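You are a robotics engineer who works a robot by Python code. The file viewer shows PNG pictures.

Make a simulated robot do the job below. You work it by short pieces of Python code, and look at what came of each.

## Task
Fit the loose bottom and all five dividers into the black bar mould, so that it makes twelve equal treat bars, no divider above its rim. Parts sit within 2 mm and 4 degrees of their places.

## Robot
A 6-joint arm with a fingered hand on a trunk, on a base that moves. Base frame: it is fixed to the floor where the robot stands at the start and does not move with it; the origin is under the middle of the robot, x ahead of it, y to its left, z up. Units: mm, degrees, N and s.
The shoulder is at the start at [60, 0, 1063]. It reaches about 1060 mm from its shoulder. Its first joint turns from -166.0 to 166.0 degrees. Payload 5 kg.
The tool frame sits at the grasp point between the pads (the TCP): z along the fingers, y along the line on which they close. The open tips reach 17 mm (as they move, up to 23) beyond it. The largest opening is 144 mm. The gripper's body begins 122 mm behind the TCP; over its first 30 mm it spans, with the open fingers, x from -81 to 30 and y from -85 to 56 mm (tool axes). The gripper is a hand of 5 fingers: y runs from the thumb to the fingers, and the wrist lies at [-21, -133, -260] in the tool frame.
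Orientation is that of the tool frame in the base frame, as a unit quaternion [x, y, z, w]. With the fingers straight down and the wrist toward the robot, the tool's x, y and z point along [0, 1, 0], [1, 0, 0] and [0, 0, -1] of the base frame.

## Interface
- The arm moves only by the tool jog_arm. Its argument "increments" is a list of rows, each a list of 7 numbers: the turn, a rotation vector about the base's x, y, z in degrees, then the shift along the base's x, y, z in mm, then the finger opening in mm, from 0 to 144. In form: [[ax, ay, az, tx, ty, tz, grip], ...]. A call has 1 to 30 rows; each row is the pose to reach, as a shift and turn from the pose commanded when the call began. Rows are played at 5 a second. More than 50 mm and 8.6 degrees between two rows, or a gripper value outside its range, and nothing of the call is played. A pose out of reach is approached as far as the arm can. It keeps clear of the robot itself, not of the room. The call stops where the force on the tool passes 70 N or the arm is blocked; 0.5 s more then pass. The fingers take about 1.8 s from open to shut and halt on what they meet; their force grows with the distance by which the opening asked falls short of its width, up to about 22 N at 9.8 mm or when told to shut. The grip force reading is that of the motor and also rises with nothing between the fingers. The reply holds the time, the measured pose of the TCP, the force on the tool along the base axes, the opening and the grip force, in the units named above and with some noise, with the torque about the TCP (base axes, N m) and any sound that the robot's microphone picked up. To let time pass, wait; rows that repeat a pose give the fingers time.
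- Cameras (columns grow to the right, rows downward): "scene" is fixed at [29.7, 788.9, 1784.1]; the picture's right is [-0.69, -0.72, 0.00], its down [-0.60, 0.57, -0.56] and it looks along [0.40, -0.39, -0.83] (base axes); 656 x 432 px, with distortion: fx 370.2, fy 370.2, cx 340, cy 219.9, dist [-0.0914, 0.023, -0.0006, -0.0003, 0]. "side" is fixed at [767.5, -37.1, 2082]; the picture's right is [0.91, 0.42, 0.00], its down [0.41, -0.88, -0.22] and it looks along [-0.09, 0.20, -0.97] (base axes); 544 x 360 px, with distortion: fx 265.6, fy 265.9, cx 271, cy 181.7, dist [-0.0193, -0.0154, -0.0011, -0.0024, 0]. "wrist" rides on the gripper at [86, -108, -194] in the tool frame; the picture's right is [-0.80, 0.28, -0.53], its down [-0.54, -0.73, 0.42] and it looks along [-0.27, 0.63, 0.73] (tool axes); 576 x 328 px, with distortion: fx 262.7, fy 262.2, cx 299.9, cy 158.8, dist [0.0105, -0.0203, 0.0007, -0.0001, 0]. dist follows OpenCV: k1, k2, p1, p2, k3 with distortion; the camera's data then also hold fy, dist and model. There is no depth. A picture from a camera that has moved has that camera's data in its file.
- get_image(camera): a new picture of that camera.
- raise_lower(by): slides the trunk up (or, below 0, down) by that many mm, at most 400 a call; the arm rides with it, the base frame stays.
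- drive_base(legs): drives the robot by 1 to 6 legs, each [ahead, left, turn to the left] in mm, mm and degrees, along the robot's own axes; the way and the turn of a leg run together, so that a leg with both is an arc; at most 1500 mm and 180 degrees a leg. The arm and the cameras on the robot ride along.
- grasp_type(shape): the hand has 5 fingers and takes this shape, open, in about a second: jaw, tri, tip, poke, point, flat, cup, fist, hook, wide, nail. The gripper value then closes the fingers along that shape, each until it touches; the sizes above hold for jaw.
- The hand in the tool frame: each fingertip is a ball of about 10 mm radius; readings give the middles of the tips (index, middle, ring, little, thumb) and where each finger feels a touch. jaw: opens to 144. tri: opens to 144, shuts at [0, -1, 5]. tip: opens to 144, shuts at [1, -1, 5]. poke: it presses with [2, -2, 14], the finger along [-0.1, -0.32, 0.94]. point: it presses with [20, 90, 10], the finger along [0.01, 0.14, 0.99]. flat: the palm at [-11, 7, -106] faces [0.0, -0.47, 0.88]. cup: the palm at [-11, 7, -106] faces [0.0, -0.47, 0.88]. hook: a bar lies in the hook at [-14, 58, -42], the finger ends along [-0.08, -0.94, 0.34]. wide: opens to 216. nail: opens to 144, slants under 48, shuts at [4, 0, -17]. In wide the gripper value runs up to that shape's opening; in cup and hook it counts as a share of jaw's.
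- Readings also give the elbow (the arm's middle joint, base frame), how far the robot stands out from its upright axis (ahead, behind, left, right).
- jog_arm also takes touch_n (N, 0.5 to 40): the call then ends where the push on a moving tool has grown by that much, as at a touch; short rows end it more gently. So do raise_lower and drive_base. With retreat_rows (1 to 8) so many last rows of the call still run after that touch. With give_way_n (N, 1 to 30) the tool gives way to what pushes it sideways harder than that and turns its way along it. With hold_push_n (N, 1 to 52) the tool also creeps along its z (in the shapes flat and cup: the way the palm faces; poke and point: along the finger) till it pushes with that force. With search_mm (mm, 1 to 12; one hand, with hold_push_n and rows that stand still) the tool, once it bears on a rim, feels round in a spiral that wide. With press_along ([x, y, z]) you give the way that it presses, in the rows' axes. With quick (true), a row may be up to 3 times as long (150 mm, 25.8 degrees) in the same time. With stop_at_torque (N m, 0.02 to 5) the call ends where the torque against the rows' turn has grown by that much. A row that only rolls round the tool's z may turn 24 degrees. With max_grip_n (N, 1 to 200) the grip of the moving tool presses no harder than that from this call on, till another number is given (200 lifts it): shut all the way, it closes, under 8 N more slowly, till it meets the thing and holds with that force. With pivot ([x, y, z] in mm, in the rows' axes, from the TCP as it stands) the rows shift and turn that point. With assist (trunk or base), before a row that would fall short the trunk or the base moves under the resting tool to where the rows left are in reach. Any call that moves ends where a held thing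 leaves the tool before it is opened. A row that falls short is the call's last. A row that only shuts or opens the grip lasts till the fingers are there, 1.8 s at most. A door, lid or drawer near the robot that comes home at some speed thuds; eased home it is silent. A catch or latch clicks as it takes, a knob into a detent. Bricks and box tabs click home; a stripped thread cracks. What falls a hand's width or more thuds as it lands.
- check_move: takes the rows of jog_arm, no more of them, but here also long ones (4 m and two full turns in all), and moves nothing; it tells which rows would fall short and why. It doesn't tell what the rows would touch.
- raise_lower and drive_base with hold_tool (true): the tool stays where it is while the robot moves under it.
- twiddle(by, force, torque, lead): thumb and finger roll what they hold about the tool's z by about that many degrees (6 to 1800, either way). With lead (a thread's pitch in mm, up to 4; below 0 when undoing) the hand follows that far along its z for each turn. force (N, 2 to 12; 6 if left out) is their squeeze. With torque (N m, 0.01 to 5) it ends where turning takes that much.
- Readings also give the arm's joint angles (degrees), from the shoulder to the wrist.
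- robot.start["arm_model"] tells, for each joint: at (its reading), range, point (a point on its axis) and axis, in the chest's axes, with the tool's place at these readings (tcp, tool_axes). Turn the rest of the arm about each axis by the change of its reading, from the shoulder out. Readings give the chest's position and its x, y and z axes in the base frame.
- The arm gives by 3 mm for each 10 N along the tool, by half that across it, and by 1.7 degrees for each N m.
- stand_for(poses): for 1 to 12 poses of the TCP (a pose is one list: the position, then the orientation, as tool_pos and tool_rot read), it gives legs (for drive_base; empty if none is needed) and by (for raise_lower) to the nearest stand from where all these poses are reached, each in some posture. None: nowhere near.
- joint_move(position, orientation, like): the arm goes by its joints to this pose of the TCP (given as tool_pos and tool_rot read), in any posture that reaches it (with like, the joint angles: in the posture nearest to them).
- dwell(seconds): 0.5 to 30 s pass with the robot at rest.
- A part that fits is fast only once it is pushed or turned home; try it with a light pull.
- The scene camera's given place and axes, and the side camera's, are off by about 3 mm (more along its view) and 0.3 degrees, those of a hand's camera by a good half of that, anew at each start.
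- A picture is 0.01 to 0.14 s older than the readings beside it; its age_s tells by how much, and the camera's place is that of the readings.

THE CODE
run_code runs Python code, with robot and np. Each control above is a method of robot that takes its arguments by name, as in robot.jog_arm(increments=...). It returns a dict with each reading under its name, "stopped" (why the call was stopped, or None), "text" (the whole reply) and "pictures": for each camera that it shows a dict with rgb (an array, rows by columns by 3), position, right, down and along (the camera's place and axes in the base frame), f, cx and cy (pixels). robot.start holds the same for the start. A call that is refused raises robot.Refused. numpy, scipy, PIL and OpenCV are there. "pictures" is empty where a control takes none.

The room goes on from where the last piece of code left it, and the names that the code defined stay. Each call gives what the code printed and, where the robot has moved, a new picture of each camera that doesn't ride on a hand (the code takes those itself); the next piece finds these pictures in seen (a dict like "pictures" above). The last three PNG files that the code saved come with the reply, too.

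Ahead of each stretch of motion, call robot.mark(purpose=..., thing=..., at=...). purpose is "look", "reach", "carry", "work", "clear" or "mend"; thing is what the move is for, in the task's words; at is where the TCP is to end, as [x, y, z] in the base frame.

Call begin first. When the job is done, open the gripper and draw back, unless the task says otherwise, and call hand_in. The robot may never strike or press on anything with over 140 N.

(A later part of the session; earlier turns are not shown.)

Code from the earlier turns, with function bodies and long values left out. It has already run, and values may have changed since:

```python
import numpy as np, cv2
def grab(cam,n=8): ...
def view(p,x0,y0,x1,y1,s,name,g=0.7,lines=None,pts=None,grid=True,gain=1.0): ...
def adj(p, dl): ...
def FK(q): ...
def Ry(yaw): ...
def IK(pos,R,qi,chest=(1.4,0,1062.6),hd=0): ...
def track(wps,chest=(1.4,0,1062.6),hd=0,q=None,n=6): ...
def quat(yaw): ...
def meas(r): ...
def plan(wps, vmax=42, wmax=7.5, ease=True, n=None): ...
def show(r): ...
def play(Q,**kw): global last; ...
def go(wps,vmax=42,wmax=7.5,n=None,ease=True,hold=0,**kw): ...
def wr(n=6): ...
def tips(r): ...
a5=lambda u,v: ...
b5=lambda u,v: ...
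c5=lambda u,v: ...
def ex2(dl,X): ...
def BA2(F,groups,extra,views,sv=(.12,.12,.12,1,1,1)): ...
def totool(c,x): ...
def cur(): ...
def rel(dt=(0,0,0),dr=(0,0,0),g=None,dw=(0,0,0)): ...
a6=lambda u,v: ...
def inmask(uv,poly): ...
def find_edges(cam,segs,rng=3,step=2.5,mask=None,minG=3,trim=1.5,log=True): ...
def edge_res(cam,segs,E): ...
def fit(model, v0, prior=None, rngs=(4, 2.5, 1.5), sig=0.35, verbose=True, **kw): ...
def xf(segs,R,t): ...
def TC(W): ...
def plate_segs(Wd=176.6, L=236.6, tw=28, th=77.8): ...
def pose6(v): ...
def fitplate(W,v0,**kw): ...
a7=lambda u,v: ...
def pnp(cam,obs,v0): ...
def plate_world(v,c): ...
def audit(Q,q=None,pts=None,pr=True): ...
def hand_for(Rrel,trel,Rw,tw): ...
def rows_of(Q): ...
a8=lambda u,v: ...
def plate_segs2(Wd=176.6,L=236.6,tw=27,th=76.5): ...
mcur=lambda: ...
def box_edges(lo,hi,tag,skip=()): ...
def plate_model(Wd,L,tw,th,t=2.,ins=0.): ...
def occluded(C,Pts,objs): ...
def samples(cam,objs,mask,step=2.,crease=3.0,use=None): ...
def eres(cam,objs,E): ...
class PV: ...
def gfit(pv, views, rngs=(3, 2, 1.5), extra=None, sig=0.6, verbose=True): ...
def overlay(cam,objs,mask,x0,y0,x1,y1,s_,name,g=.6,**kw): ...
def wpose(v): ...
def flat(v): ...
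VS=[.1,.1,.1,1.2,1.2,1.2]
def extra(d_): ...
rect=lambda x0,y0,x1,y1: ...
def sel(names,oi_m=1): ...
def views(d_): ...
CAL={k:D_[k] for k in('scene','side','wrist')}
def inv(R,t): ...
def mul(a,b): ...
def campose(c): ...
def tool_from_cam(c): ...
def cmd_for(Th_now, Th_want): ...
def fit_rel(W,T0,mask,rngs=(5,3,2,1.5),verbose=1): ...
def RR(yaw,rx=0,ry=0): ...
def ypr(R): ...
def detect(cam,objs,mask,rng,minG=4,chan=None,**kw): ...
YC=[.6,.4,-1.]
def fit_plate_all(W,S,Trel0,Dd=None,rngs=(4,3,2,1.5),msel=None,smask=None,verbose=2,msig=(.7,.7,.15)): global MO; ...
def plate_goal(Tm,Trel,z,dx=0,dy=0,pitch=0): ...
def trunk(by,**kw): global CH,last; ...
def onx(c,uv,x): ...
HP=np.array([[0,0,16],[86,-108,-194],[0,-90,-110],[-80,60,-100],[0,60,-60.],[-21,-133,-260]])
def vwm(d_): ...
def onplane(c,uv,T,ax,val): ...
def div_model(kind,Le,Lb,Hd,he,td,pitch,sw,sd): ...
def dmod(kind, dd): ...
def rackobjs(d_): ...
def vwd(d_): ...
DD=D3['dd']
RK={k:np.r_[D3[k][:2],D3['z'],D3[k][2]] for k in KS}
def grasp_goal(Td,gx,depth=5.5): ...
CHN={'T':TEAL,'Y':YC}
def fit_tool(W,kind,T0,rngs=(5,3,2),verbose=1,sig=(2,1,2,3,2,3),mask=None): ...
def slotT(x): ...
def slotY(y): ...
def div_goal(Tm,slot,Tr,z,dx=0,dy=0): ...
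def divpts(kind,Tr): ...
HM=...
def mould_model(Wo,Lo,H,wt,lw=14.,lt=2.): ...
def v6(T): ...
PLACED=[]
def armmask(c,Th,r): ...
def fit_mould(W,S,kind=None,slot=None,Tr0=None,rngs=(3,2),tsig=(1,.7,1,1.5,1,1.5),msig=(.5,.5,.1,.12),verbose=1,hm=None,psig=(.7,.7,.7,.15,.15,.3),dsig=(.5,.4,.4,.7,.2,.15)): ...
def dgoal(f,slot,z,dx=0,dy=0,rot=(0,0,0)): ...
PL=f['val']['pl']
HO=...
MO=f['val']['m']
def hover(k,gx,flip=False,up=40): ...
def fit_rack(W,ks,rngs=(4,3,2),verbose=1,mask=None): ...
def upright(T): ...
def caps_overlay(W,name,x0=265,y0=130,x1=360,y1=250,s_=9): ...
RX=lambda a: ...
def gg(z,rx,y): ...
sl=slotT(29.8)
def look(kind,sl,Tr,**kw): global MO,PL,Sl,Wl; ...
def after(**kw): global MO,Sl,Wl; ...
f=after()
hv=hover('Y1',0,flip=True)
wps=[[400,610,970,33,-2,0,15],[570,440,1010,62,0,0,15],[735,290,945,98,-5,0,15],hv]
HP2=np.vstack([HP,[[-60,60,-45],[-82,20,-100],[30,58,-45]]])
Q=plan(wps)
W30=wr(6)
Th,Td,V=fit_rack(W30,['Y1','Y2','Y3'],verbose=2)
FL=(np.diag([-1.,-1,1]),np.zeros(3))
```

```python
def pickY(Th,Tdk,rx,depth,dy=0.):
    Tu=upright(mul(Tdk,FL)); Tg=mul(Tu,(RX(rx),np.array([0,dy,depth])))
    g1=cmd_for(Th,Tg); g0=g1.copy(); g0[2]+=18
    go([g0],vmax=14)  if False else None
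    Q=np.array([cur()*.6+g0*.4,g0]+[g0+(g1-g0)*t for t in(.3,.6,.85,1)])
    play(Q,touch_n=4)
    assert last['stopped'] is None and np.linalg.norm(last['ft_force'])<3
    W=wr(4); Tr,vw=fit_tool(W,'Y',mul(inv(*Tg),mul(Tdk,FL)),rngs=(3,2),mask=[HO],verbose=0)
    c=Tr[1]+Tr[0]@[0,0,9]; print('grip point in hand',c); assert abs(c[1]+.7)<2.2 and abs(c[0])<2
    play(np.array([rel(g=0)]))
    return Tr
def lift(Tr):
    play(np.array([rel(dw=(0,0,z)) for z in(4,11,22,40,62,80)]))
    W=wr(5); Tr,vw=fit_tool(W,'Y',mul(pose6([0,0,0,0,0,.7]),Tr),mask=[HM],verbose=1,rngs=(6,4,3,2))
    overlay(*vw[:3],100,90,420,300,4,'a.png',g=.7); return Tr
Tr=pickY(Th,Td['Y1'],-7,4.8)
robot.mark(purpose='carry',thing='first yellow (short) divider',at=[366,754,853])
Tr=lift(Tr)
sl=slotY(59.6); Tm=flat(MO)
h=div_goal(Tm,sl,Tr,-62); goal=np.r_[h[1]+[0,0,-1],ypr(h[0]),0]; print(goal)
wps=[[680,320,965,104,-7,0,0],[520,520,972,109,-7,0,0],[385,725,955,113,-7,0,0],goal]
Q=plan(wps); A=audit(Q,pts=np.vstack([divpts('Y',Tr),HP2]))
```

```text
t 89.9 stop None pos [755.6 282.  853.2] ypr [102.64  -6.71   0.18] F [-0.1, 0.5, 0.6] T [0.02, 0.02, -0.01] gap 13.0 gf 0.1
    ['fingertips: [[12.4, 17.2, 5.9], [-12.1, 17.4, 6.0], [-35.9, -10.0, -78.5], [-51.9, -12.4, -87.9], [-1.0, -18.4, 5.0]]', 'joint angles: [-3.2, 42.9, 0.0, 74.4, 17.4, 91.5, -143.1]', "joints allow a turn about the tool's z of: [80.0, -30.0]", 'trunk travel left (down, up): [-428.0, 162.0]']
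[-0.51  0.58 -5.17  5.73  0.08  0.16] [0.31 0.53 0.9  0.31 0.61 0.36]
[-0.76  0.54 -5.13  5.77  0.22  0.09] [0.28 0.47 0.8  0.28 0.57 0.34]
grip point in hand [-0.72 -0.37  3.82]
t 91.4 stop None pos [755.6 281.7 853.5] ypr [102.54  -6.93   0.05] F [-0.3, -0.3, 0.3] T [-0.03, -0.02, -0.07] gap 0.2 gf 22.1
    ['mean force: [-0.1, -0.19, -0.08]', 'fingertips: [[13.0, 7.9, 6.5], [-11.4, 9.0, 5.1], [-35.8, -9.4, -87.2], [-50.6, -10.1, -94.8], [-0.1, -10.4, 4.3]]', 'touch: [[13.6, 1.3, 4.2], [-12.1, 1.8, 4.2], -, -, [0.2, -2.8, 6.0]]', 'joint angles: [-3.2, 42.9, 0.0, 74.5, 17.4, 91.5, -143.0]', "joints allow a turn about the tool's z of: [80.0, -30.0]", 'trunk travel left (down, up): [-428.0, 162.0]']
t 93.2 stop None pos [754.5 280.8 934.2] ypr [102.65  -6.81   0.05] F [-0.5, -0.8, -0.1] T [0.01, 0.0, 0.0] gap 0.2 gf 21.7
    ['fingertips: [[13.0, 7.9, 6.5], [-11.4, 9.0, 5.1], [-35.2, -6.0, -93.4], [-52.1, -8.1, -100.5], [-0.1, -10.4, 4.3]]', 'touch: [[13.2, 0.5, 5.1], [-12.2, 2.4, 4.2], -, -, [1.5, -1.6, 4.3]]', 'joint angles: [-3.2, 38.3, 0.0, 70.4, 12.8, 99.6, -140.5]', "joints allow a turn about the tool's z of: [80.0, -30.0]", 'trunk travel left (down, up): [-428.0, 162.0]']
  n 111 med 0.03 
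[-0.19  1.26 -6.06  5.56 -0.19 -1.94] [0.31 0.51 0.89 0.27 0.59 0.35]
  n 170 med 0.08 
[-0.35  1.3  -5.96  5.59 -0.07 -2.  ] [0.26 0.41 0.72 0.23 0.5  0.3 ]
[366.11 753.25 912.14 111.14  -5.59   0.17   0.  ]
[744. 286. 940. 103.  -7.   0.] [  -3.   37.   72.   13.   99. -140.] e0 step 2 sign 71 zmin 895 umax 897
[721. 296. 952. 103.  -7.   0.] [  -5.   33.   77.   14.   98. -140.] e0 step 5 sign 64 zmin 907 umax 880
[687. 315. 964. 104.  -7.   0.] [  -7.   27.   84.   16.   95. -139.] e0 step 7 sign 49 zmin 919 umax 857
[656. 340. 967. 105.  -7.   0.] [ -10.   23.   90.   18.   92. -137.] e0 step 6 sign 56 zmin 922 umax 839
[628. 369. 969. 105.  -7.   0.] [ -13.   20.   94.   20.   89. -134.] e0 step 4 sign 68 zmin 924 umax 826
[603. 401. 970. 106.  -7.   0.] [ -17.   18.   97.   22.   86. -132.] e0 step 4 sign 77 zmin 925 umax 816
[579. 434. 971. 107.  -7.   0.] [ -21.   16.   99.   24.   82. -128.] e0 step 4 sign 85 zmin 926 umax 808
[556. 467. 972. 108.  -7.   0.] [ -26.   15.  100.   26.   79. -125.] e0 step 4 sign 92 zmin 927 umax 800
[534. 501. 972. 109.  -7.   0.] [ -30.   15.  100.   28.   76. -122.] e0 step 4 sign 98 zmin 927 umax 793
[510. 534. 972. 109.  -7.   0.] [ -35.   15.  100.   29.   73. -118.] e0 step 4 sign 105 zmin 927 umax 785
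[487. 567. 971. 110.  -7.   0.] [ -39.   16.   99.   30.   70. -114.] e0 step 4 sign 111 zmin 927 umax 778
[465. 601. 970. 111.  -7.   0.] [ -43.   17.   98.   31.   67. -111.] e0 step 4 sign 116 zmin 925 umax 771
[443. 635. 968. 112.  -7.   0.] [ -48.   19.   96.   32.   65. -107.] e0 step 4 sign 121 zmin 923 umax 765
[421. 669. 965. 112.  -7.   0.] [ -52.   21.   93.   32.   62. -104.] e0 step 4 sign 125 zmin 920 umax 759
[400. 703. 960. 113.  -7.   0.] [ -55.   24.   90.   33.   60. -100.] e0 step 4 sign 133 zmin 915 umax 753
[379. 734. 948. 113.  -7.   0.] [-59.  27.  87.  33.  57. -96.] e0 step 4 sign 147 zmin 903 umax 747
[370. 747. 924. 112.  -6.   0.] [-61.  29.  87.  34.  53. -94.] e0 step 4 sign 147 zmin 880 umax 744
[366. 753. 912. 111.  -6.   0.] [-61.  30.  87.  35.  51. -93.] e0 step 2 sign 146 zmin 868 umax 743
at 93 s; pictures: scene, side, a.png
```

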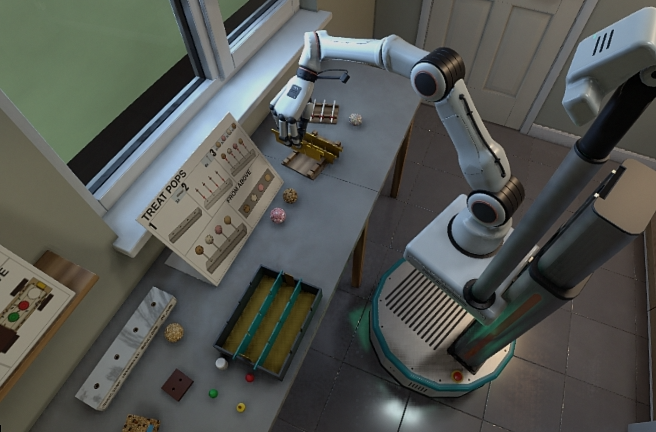

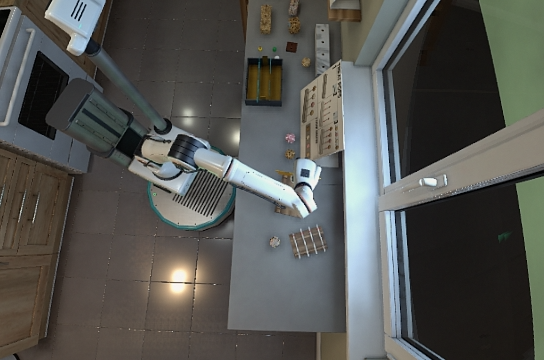

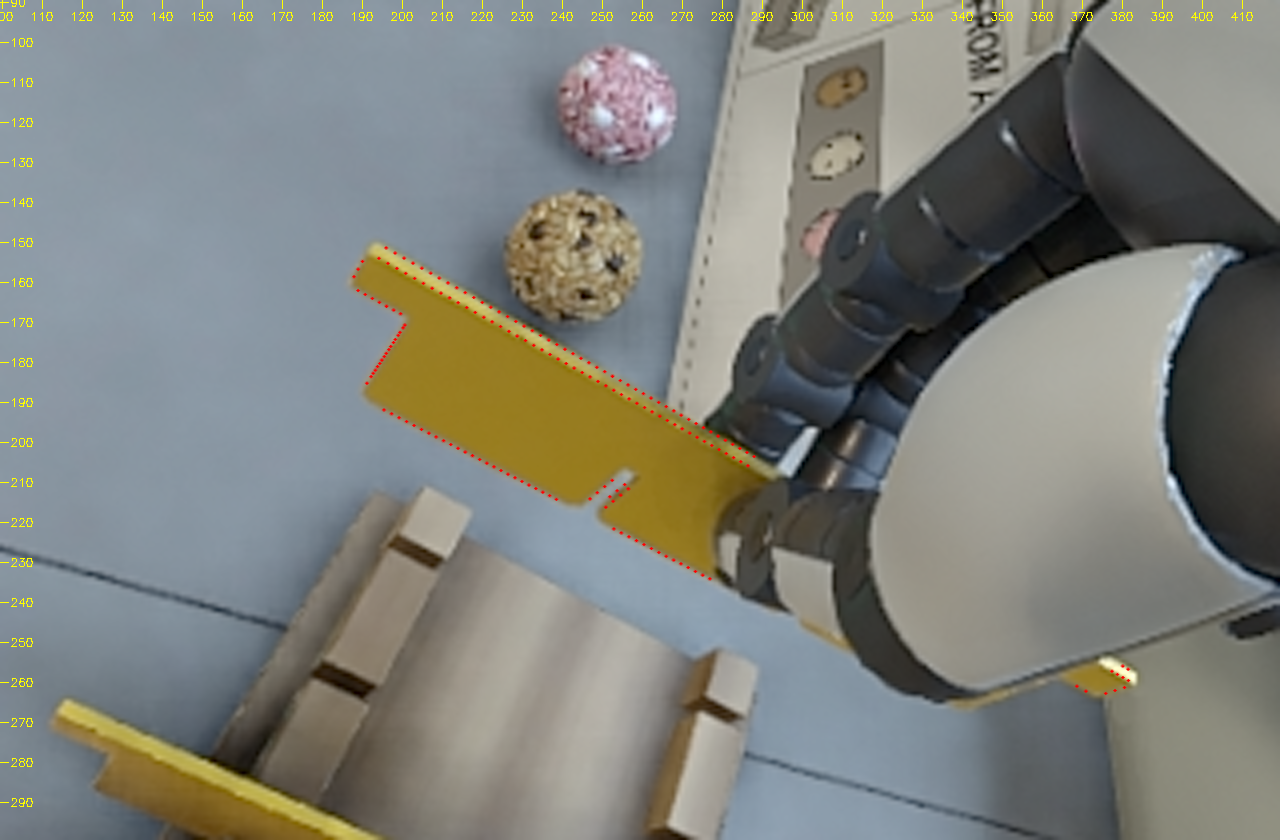

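```python
play(Q)
CHN['Y']=[.6,.5,-.6]
def look(kind,sl,Tr,**kw):
    global MO,PL,Wl,Sl
    Wl=wr(6); Sl=grab('scene',6); Sl['cam']='scene'
    f=fit_mould(Wl,Sl,kind,sl,Tr,**kw); MO=f['val']['m']
    overlay(*f['V'][0][:3],100,80,420,328,4,'a.png'); view(Wl,100,80,420,328,4,'b.png',g=.6); return f
f=look('Y',sl,Tr,verbose=2,tsig=(.7,.6,.7,1,.7,1))
```

```text
t 97.9 stop None pos [365.8 754.3 911.3] ypr [111.11  -5.24  -0.04] F [0.3, -0.5, 0.7] T [0.08, 0.01, -0.02] gap 0.2 gf 21.3
    ['fingertips: [[13.0, 7.9, 6.5], [-11.4, 9.0, 5.1], [-35.2, -6.0, -93.4], [-52.1, -8.1, -100.5], [-0.1, -10.4, 4.3]]', 'touch: [[13.0, 0.5, 5.1], [-10.7, 2.1, 3.2], -, -, [0.4, -2.2, 5.4]]', 'joint angles: [-61.7, 29.5, 0.0, 86.9, 34.1, 50.9, -92.5]', "joints allow a turn about the tool's z of: [30.0, -70.0]", 'trunk travel left (down, up): [-428.0, 162.0]']
  n 665 med 0.07 0ix+(5)-0.13 0ix-(22)0.03 0iy+(25)0.02 0ox+(68)0.03 0ox-(22)-0.04 0oy+(25)-0.04 1p:x+z+(95)-0.01 1p:x-z-(41)0.02 1tB:x+y+(9)-0.02 2slot+(6)0.10 2slot-(5)-0.09 2top+(29)0.02 2top-(30)-0.01 3slot+(6)-0.01 3slot-(5)0.05 3top+(54)-0.01 3top-(51)0.03 4bot-(39)-0.03 4ebot+(5)0.16 4eend+(3)0.10 4eend-(3)0.06 4end+(9)-0.13 4slot+(4)0.25 4slot-(4)-0.04 4top+(43)-0.01 4top-(50)0.01
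  n 71 med 0.07 0bx+(45)-0.02 0iy-(10)0.17 2bot-(8)0.02 4bot+(8)0.11
mould [389.65 699.01 857.21 113.15] [0.25 0.34 0.1  0.08] w [-0.04  0.01 -0.   -0.31  1.05 -0.34] 
plate [   0.59 -118.25   50.65   -0.37    0.34    0.2 ] [0.23 0.55 0.44 0.13 0.14 0.09]
placed 0 [-0.07  0.15 -0.02  0.39 -0.02 -0.  ] [0.27 0.21 0.36 0.54 0.19 0.13]
placed 1 [ 0.44 -0.16 -0.01 -0.02 -0.02 -0.05] [0.33 0.13 0.38 0.63 0.19 0.09]
in hand [-0.47  1.07 -6.19  5.48 -0.04 -2.37] [0.2  0.23 0.42 0.17 0.32 0.19]
in slot [ -1.95  -0.47 -61.08   0.35  -0.3   -0.3 ]
[[ 86.72  -0.93 -60.62]
 [-90.62  -0.01 -61.55]
 [ 86.45  -1.24 -10.12]
 [-90.88  -0.32 -11.05]]
at 98 s; pictures: scene, side, a.png, b.png
```

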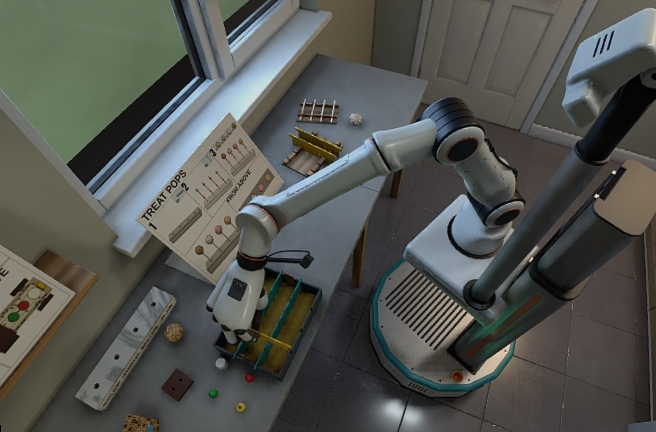

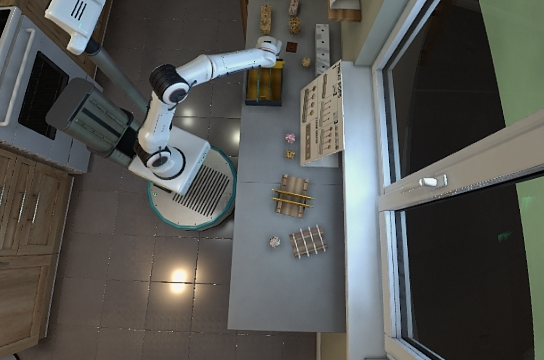

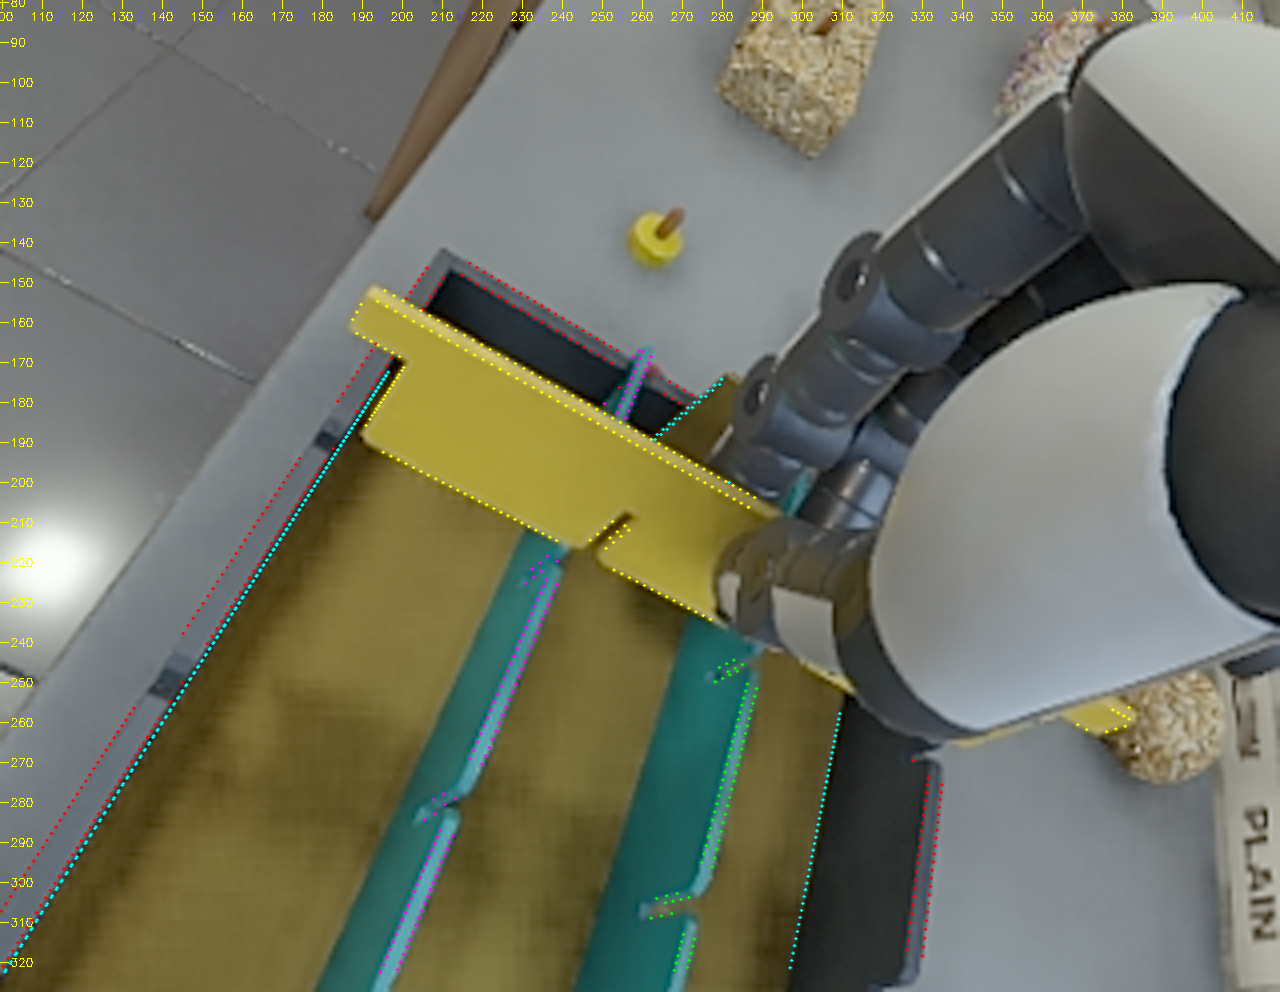

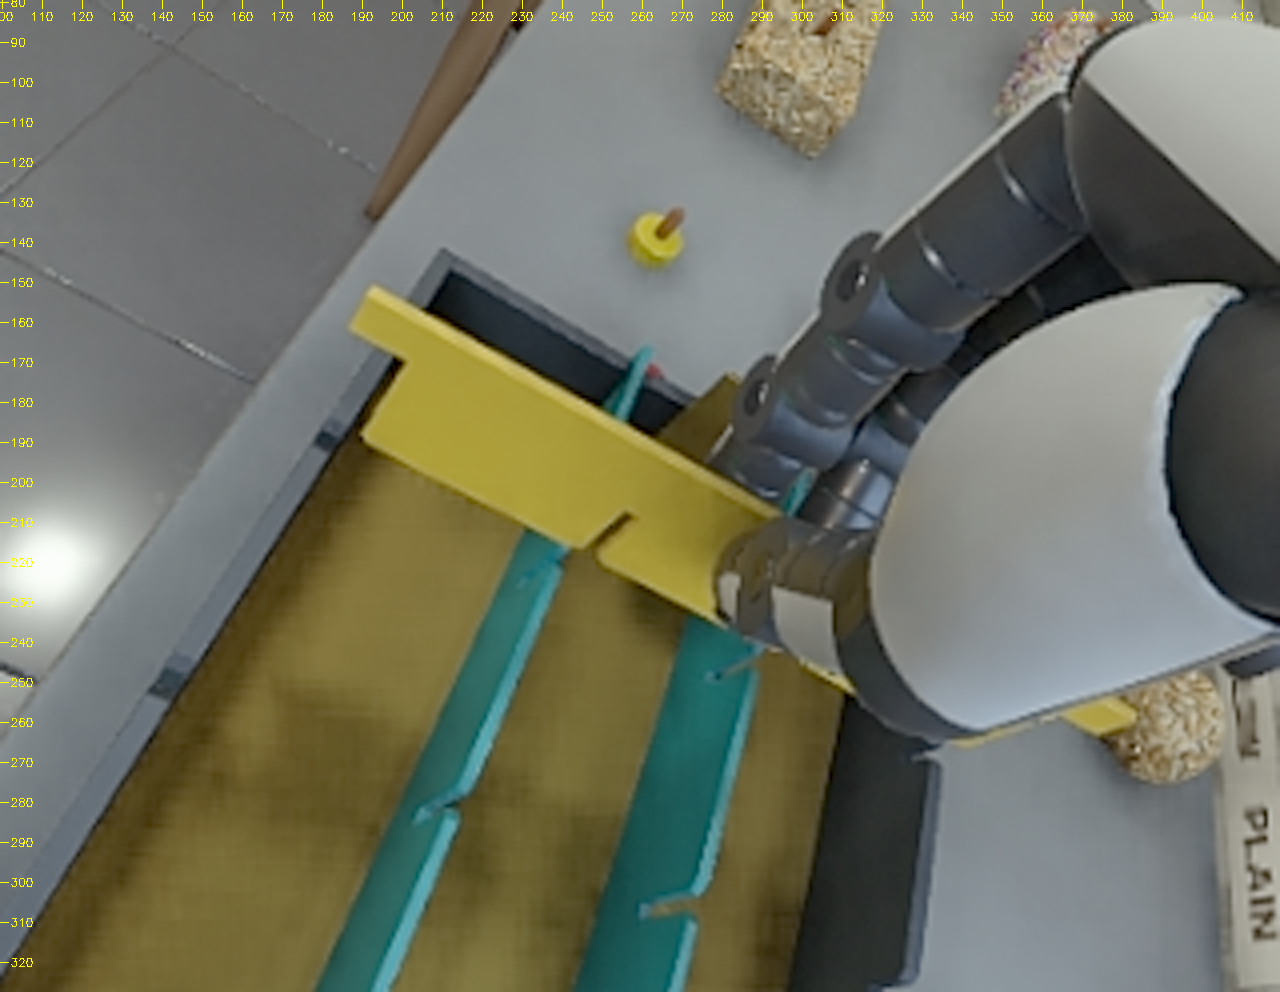

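```python
Q=np.array([dgoal(f,sl,z,dy=.15) for z in(-58,-55,-51,-47,-43,-38,-33,-29)])
play(Q,touch_n=5)
f=look('Y',sl,f['Tr'],tsig=(.7,.6,.7,1,.7,1))
```

```text
t 99.9 stop None pos [364.  753.2 880.7] ypr [110.51  -5.64   0.26] F [0.6, 0.5, 0.0] T [0.02, -0.01, -0.04] gap 0.2 gf 21.9
    ['fingertips: [[13.6, 7.0, 6.0], [-11.4, 9.0, 5.1], [-35.2, -6.0, -93.4], [-52.1, -8.1, -100.5], [0.9, -9.9, 4.2]]', 'touch: [[12.8, -0.2, 5.0], [-12.1, 1.6, 2.9], -, -, [0.4, -2.2, 5.6]]', 'joint angles: [-61.8, 31.2, 0.0, 89.1, 38.9, 47.6, -95.7]', "joints allow a turn about the tool's z of: [30.0, -70.0]", 'trunk travel left (down, up): [-428.0, 162.0]']
  n 593 med 0.08 
  n 63 med 0.08 
mould [389.71 698.85 857.23 113.12] [0.25 0.35 0.1  0.08] w [-0.01 -0.06  0.03 -0.54  1.9   0.22] 
plate [   0.39 -118.2    50.61   -0.37    0.34    0.18] [0.43 0.61 0.45 0.13 0.14 0.16]
placed 0 [ 0.   -0.    0.07  0.08 -0.03 -0.03] [0.27 0.22 0.34 0.61 0.19 0.13]
placed 1 [ 0.48 -0.23  0.01 -0.04 -0.02 -0.04] [0.31 0.14 0.37 0.47 0.18 0.08]
in hand [-0.3   0.8  -6.4   5.12  0.3  -3.37] [0.22 0.25 0.45 0.18 0.35 0.19]
in slot [  0.79  -0.32 -30.29  -0.43   0.17  -0.83]
[[ 89.45  -1.6  -30.55]
 [-87.87   0.96 -30.04]
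 [ 89.61  -1.22  19.95]
 [-87.71   1.34  20.46]]
at 100 s; pictures: scene, side, a.png, b.png
```

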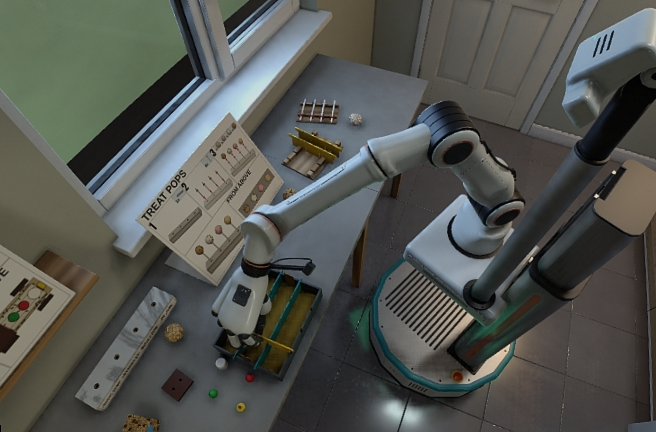

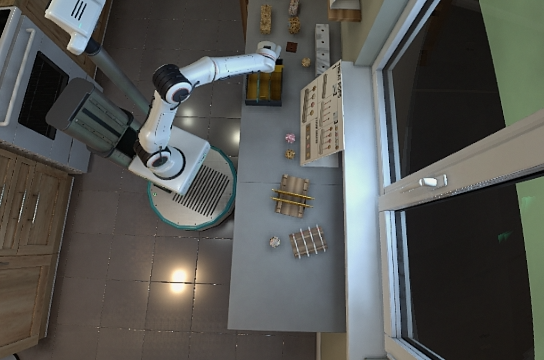

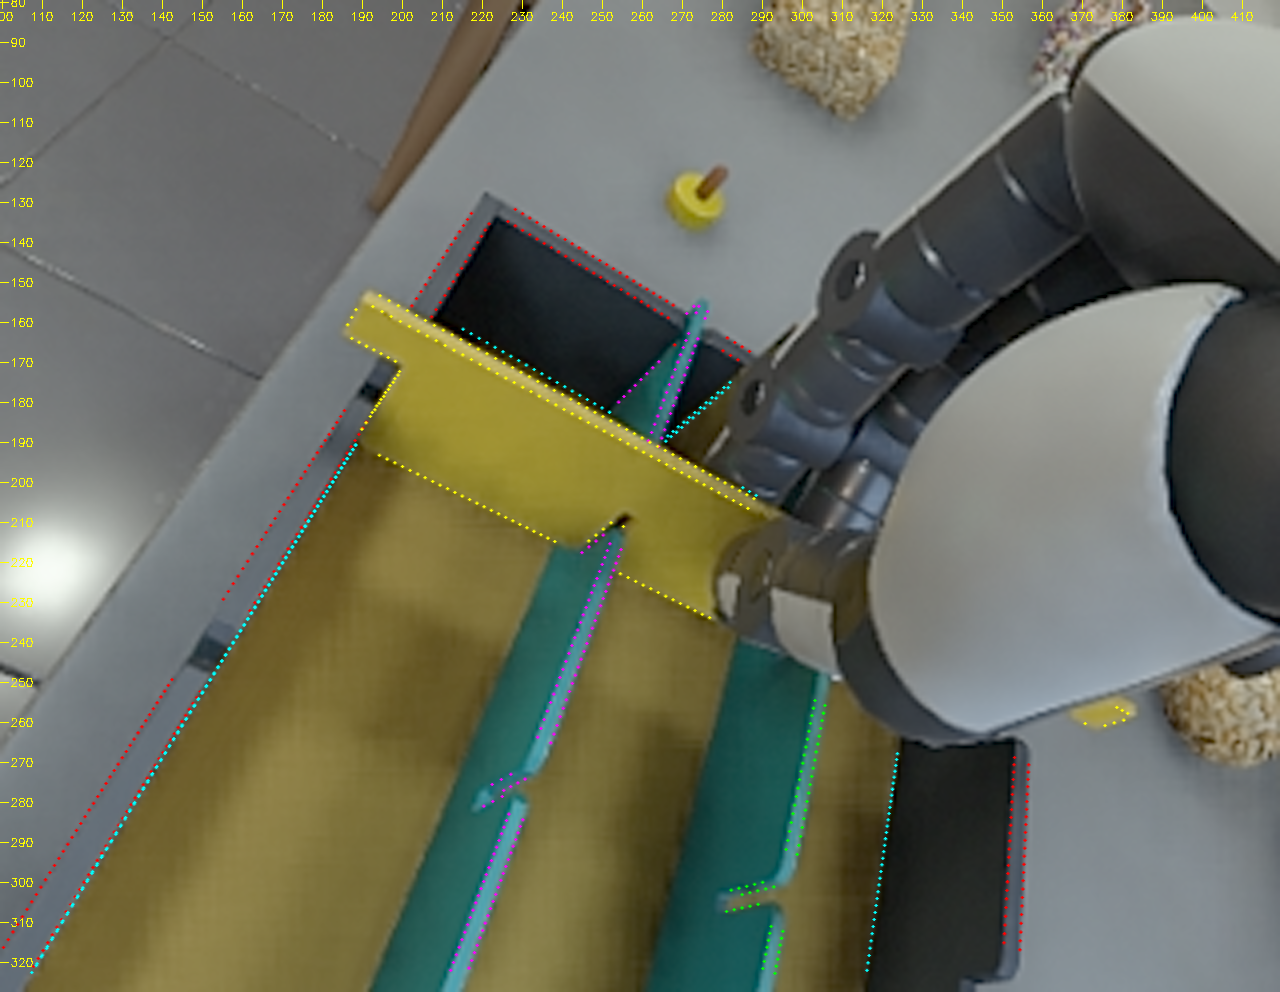

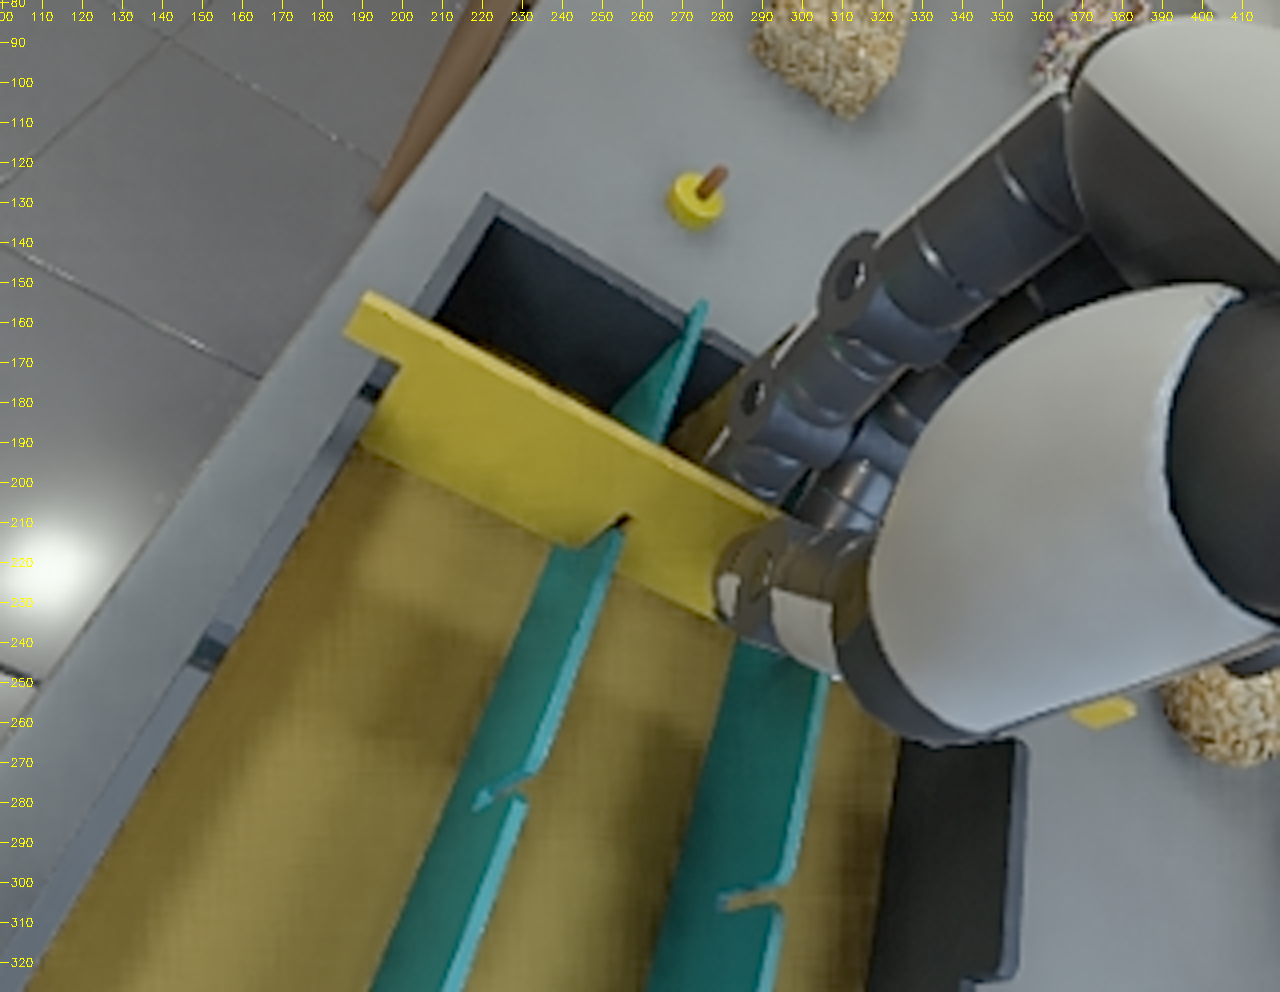

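```python
robot.mark(purpose='work',thing='first yellow (short) divider (press home)',at=[365,754,851])
Q=np.array([dgoal(f,sl,z,dy=.15,dx=.1) for z in(-28,-25,-22,-18.5,-15,-11.5,-8,-5,-2.5,0,1.5,2.5)])
play(Q,touch_n=8)
f=look('Y',sl,f['Tr'],tsig=(.7,.6,.7,1,.7,1))
```

```text
t 102.5 stop None pos [363.5 755.6 850.7] ypr [109.94  -5.6    0.06] F [0.5, -3.5, 5.7] T [-0.01, 0.0, -0.04] gap 0.2 gf 22.0
    ['fingertips: [[13.6, 7.0, 6.0], [-11.4, 9.0, 5.1], [-35.2, -6.0, -93.4], [-52.1, -8.1, -100.5], [0.9, -9.9, 4.2]]', 'touch: [[12.4, 0.0, 5.7], [-12.2, 2.6, 3.9], -, -, [1.5, -1.9, 5.2]]', 'joint angles: [-61.9, 33.6, 0.0, 90.1, 42.8, 44.7, -98.5]', "joints allow a turn about the tool's z of: [30.0, -70.0]", 'trunk travel left (down, up): [-428.0, 162.0]']
  n 618 med 0.08 
  n 50 med 0.08 
mould [389.68 698.94 857.23 113.12] [0.27 0.42 0.1  0.08] w [ 0.02 -0.01  0.05 -0.61  0.91 -0.15] 
plate [   0.37 -118.36   50.68   -0.35    0.3     0.17] [0.4  0.39 0.43 0.13 0.13 0.15]
placed 0 [ 0.37  0.09 -0.08  0.38  0.    0.  ] [0.28 0.24 0.33 0.68 0.19 0.14]
placed 1 [ 0.41 -0.02 -0.03 -0.14 -0.04 -0.03] [0.29 0.15 0.35 0.43 0.17 0.08]
in hand [-0.36  0.72 -6.36  5.17  0.32 -3.3 ] [0.27 0.3  0.53 0.75 0.44 0.25]
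in slot [-0.47  0.36 -0.29 -0.44  0.24 -0.19]
[[ 88.2    0.06  -0.65]
 [-89.14   0.66   0.08]
 [ 88.41   0.45  49.84]
 [-88.93   1.05  50.58]]
at 103 s; pictures: scene, side, a.png, b.png
```

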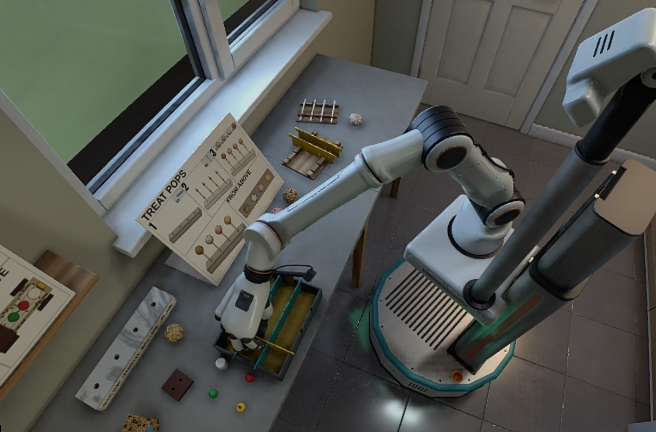

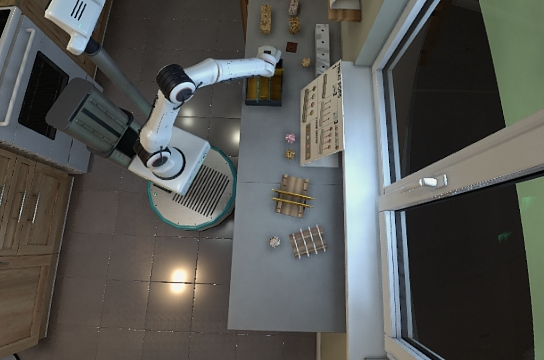

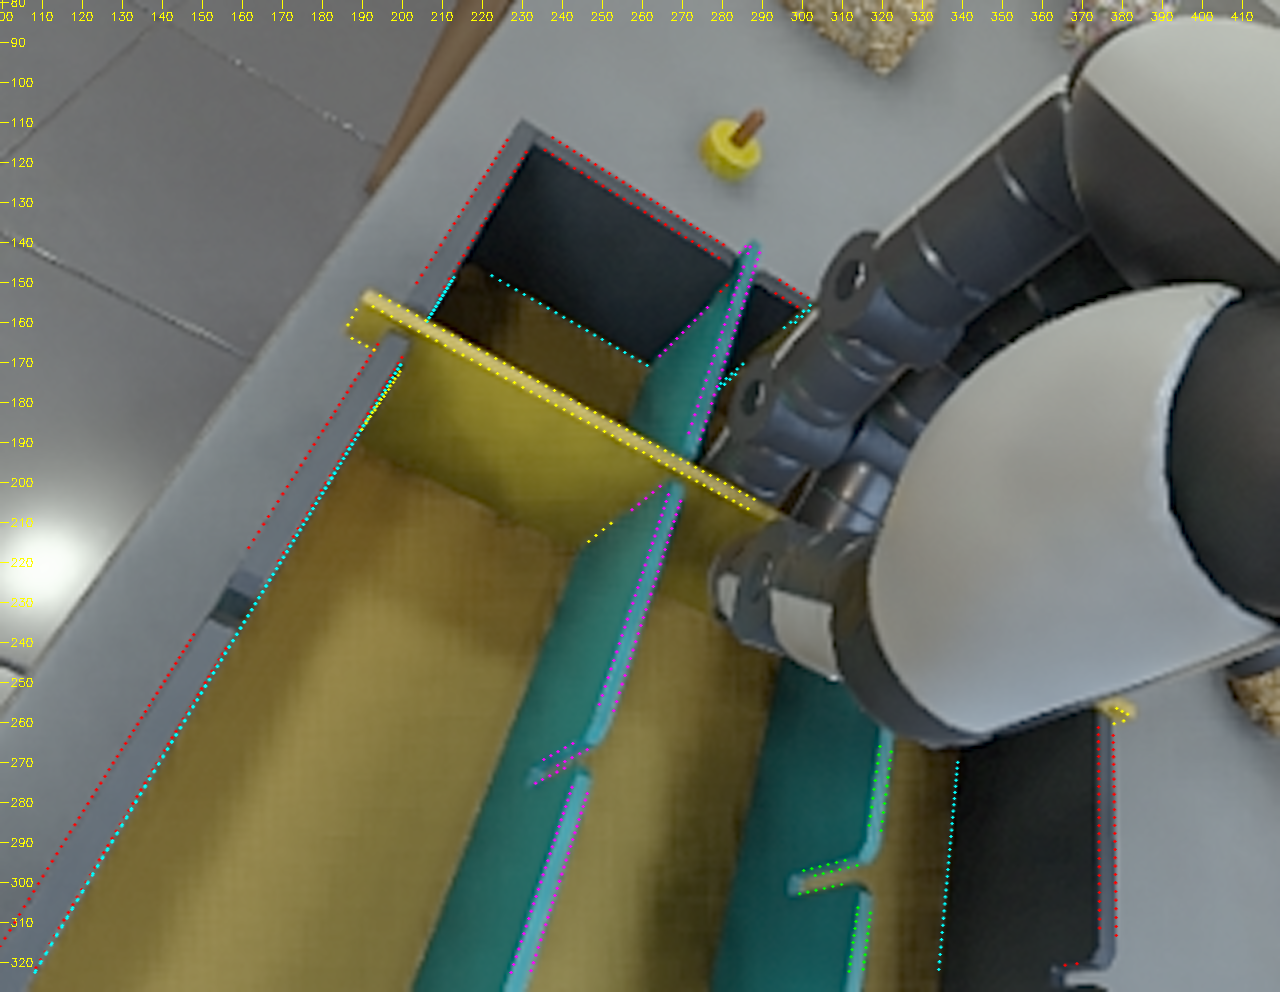

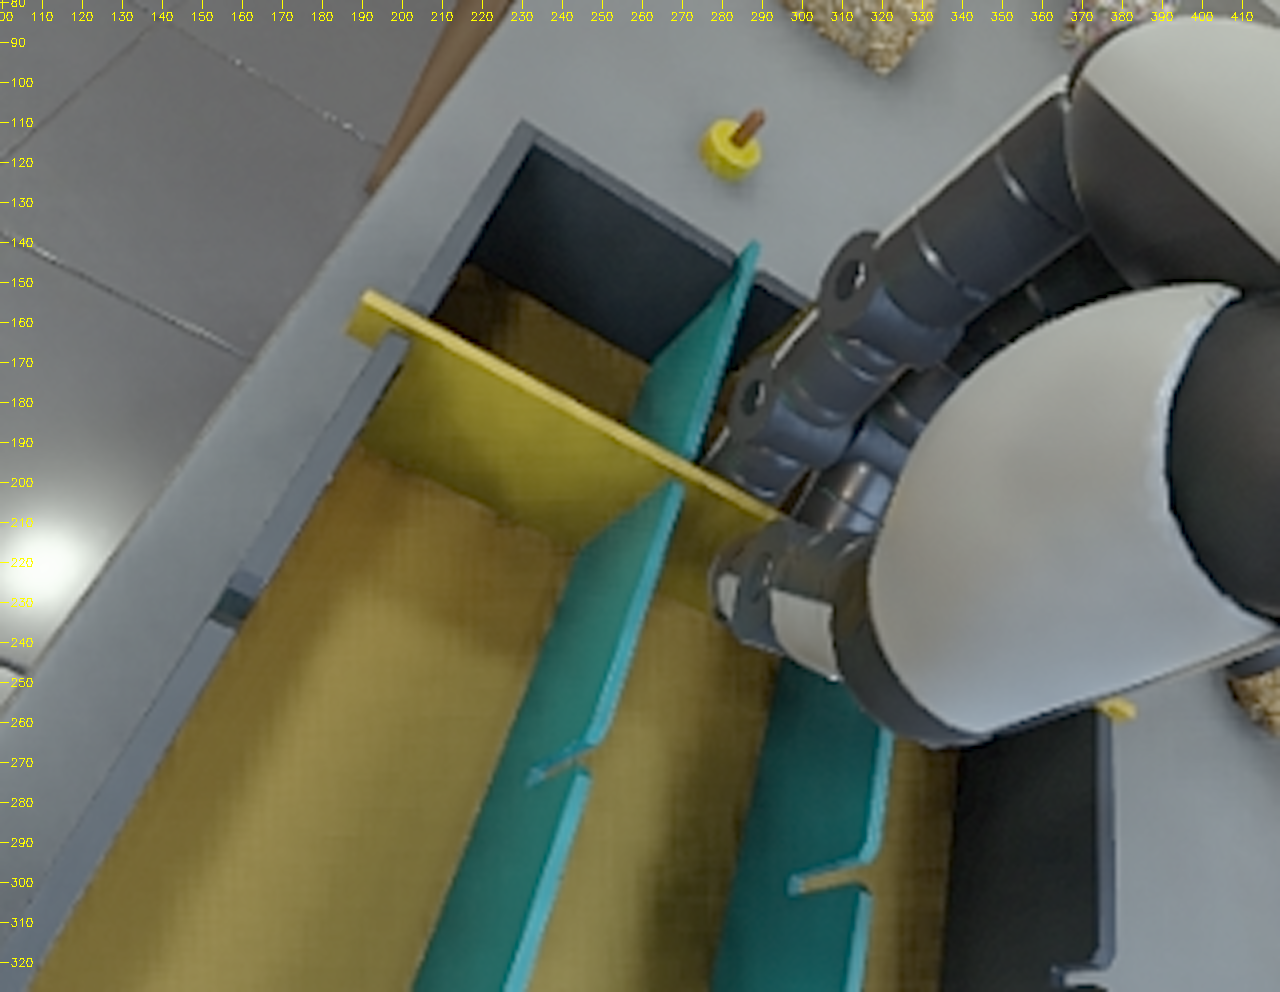

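```python
robot.mark(purpose='clear',thing='first yellow (short) divider',at=[366,750,908])
play(np.array([rel(dt=(0,-1.2,0),g=6),rel(dt=(0,-2.2,-1.5),g=12),rel(dt=(0,-2.2,-12),g=14),rel(dt=(0,-2.2,-32),g=15),rel(dt=(0,-5,-58),g=15)]))
PLACED.append(['Y',sl,np.zeros(6)])
f=after()
RK['Y2'][:2]+=[0.4,-1.8]
hv=hover('Y2',0,flip=True); hv[4]=-3; hv[6]=14
wps=[[395,700,945,110,-5,0,15],[545,450,965,107,-4,0,15],[735,235,935,103,-3,0,14],hv]
Q=plan(wps); A=audit(Q,pts=HP2,pr=False); print(len(Q),A[:,:2].max(0),A[:,2:4].min(0),A[:,5:].min(0),A[:,5:].max(0))
```

```text
t 104.2 stop None pos [365.7 748.9 905.7] ypr [110.05  -5.14   0.14] F [-0.1, -0.4, -0.4] T [-0.01, -0.02, -0.01] gap 15.2 gf 0.1
    ['fingertips: [[12.3, 17.9, 6.2], [-11.9, 17.2, 5.7], [-36.7, -9.6, -78.5], [-52.5, -11.3, -88.7], [0.1, -18.8, 3.8]]', 'joint angles: [-61.6, 29.2, 0.0, 88.3, 35.2, 49.6, -92.3]', "joints allow a turn about the tool's z of: [30.0, -70.0]", 'trunk travel left (down, up): [-428.0, 162.0]']
  n 557 med 0.07 
  n 65 med 0.07 
mould [389.72 698.84 857.24 113.1 ] [0.25 0.36 0.1  0.08] w [-0.02 -0.03 -0.   -0.44  1.08  0.57] 
plate [   0.3  -118.26   50.68   -0.36    0.31    0.16] [0.38 0.36 0.46 0.13 0.13 0.13]
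placed 0 [-0.09  0.1   0.18 -0.55 -0.07 -0.06] [0.4  0.47 0.9  0.81 0.53 0.25]
placed 1 [ 0.04  0.02 -0.13 -0.33 -0.03 -0.05] [0.49 0.3  1.08 0.65 0.48 0.13]
placed 2 [ 0.12 -0.05 -0.37  0.54 -0.06  0.03] [0.44 0.46 0.85 0.69 0.44 0.23]
19 [0.   6.83] [107.27 882.94] [ -60.51   12.07    0.     67.09    7.31   50.83 -145.08] [  2.02  42.62   0.   103.65  34.87 101.23 -93.17]
at 104 s; pictures: scene, side, a.png
```

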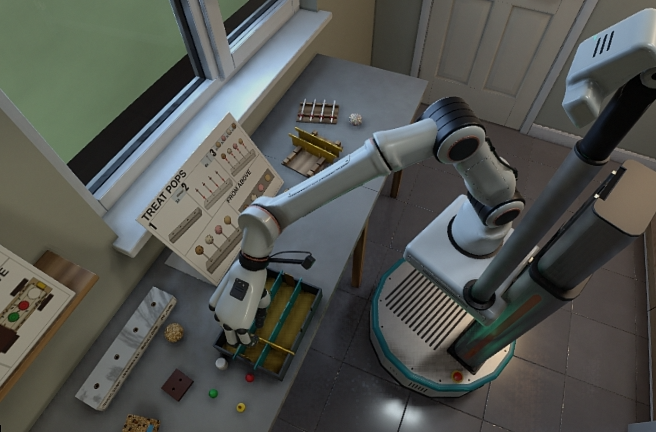

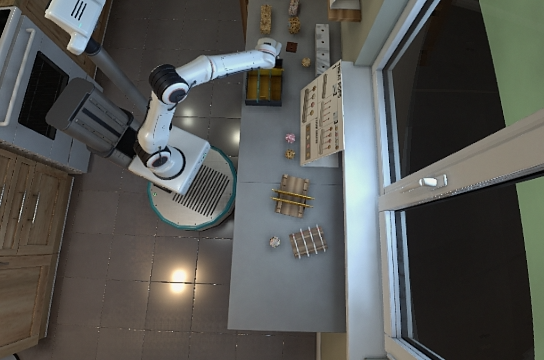

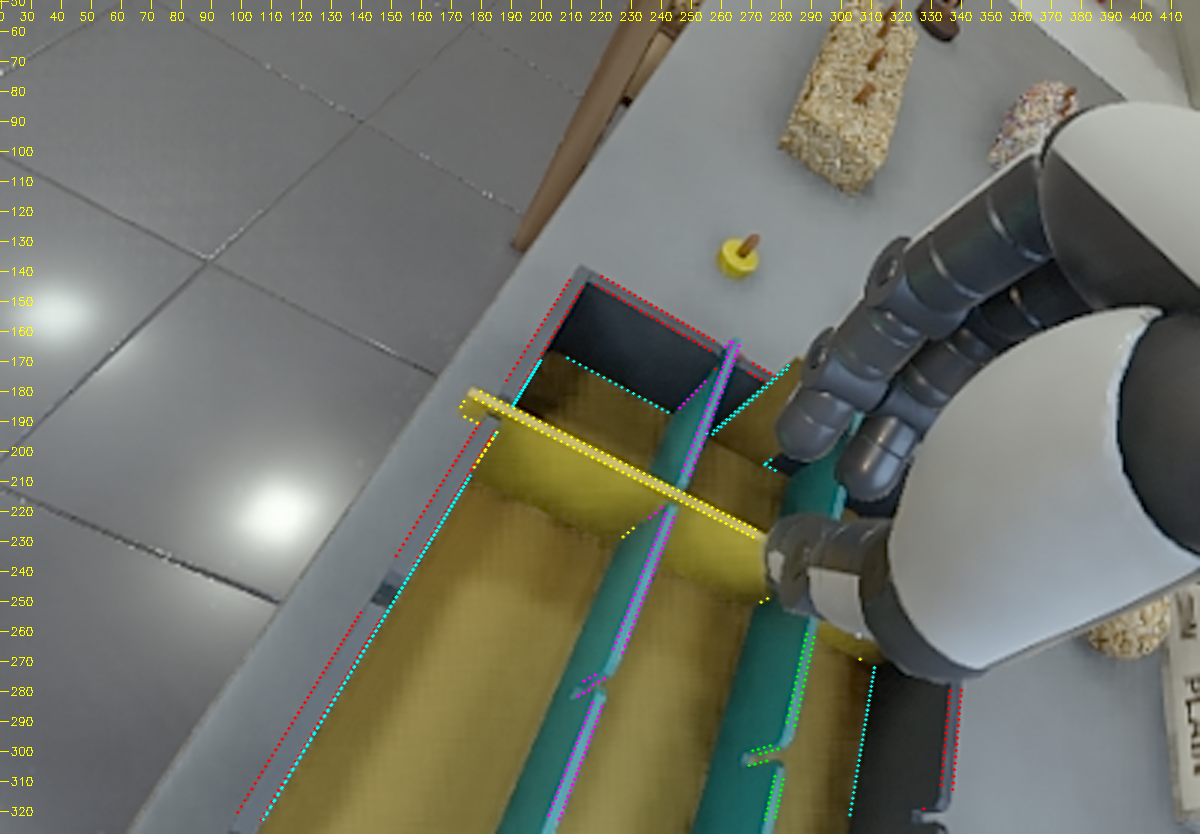

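```python
for i in range(2): PLACED[i][2]=(f['val']['d%d'%i]+PLACED[i][2])*[.5,.25,0,.3,0,.25]
hv[4]=-2; hv[6]=12; hv[:3]+=Ry(hv[3])@[0,1,0]
Q=plan(wps[:-1]+[hv])
robot.mark(purpose='reach',thing='second yellow (short) divider',at=[float(hv[0]),float(hv[1]),855.])
play(Q)
CHN['Y']=YC
def fit_rack(W,ks,lean0={},rngs=(4,3,2),verbose=1,mask=None):
    mu={'w':np.zeros(6),'z':np.zeros(1)}; sg={'w':VS,'z':.5}
    for k in ks: mu[k]=np.array([0,0,0,lean0.get(k,0.)]); sg[k]=[1.0,1.0,.15,1.0]
    val=dict(mu); DM={k:dmod(k,DD) for k in'TY'}
    pose=lambda d_,k:(RR(RK[k][3]+d_[k][2],d_[k][3]),RK[k][:3]+np.r_[d_[k][:2],d_['z']])
    for ph,rg in((0,rngs),(1,(1.3,1.2))):
        pv=PV()
        for k in mu: pv.add(k,val[k],sg[k],mu[k])
        kw={'crease':.01,'chan':{i:CHN[k[0]] for i,k in enumerate(ks)},'use':lambda oi,nm,sil,uv:sil and nm[:4]!='slot'} if ph==0 else {'crease':2.2}
        vw=lambda d_:[(adj(W,CAL['wrist']+d_['w']),[(DM[k[0]],*pose(d_,k)) for k in ks],[HO if mask is None else mask],kw)]
        val,sd,E=gfit(pv,vw,rg,verbose=verbose if ph else 0)
    for k in val: print(k,val[k],sd[k])
    V=vw(val); return tool_from_cam(V[0][0]),{k:pose(val,k) for k in ks},V
W31=wr(6); Th,Td,V=fit_rack(W31,['Y2','Y3'],{'Y2':3.3},verbose=2)
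for k in Td: print(k,v6(mul(inv(*Th),mul(Td[k],FL))))
overlay(*V[0][:3],40,40,440,328,3,'a.png',g=.7)
```

```text
t 109.2 stop None pos [772.5 209.2 898.7] ypr [102.74  -1.86   0.14] F [0.9, 0.2, 0.2] T [-0.03, 0.01, 0.0] gap 13.0 gf 0.1
    ['fingertips: [[11.3, 15.6, 6.2], [-12.5, 16.6, 6.0], [-36.0, -9.8, -77.9], [-52.8, -11.7, -87.9], [0.0, -18.8, 4.1]]', 'joint angles: [1.3, 41.6, 0.0, 68.1, 6.9, 100.2, -143.9]', "joints allow a turn about the tool's z of: [80.0, -20.0]", 'trunk travel left (down, up): [-428.0, 162.0]']
  n 444 med 0.08 0bot+(37)-0.04 0ebot-(5)-0.01 0end-(5)0.02 0slot+(3)-0.10 0top+(47)0.03 0top-(48)0.01 1bot+(52)0.01 1ebot+(3)-0.04 1ebot-(6)0.09 1end+(8)0.03 1end-(4)-0.12 1slot+(5)-0.23 1slot-(4)0.20 1top+(105)0.05 1top-(106)-0.02
w [ 0.01 -0.01 -0.01 -0.71  0.36 -0.25] [0.09 0.09 0.08 0.71 0.67 0.76]
z [0.06] [0.47]
Y2 [ 0.11  1.21 -0.04  0.91] [0.64 0.63 0.1  0.21]
Y3 [ 0.09 -0.73  0.01  0.39] [0.64 0.62 0.08 0.16]
Y2 [ 0.01 -1.77 39.42  0.96 -0.14  0.02]
Y3 [  0.49 -39.68  38.19   1.47  -0.13  -0.03]
at 109 s; pictures: scene, side, a.png
```

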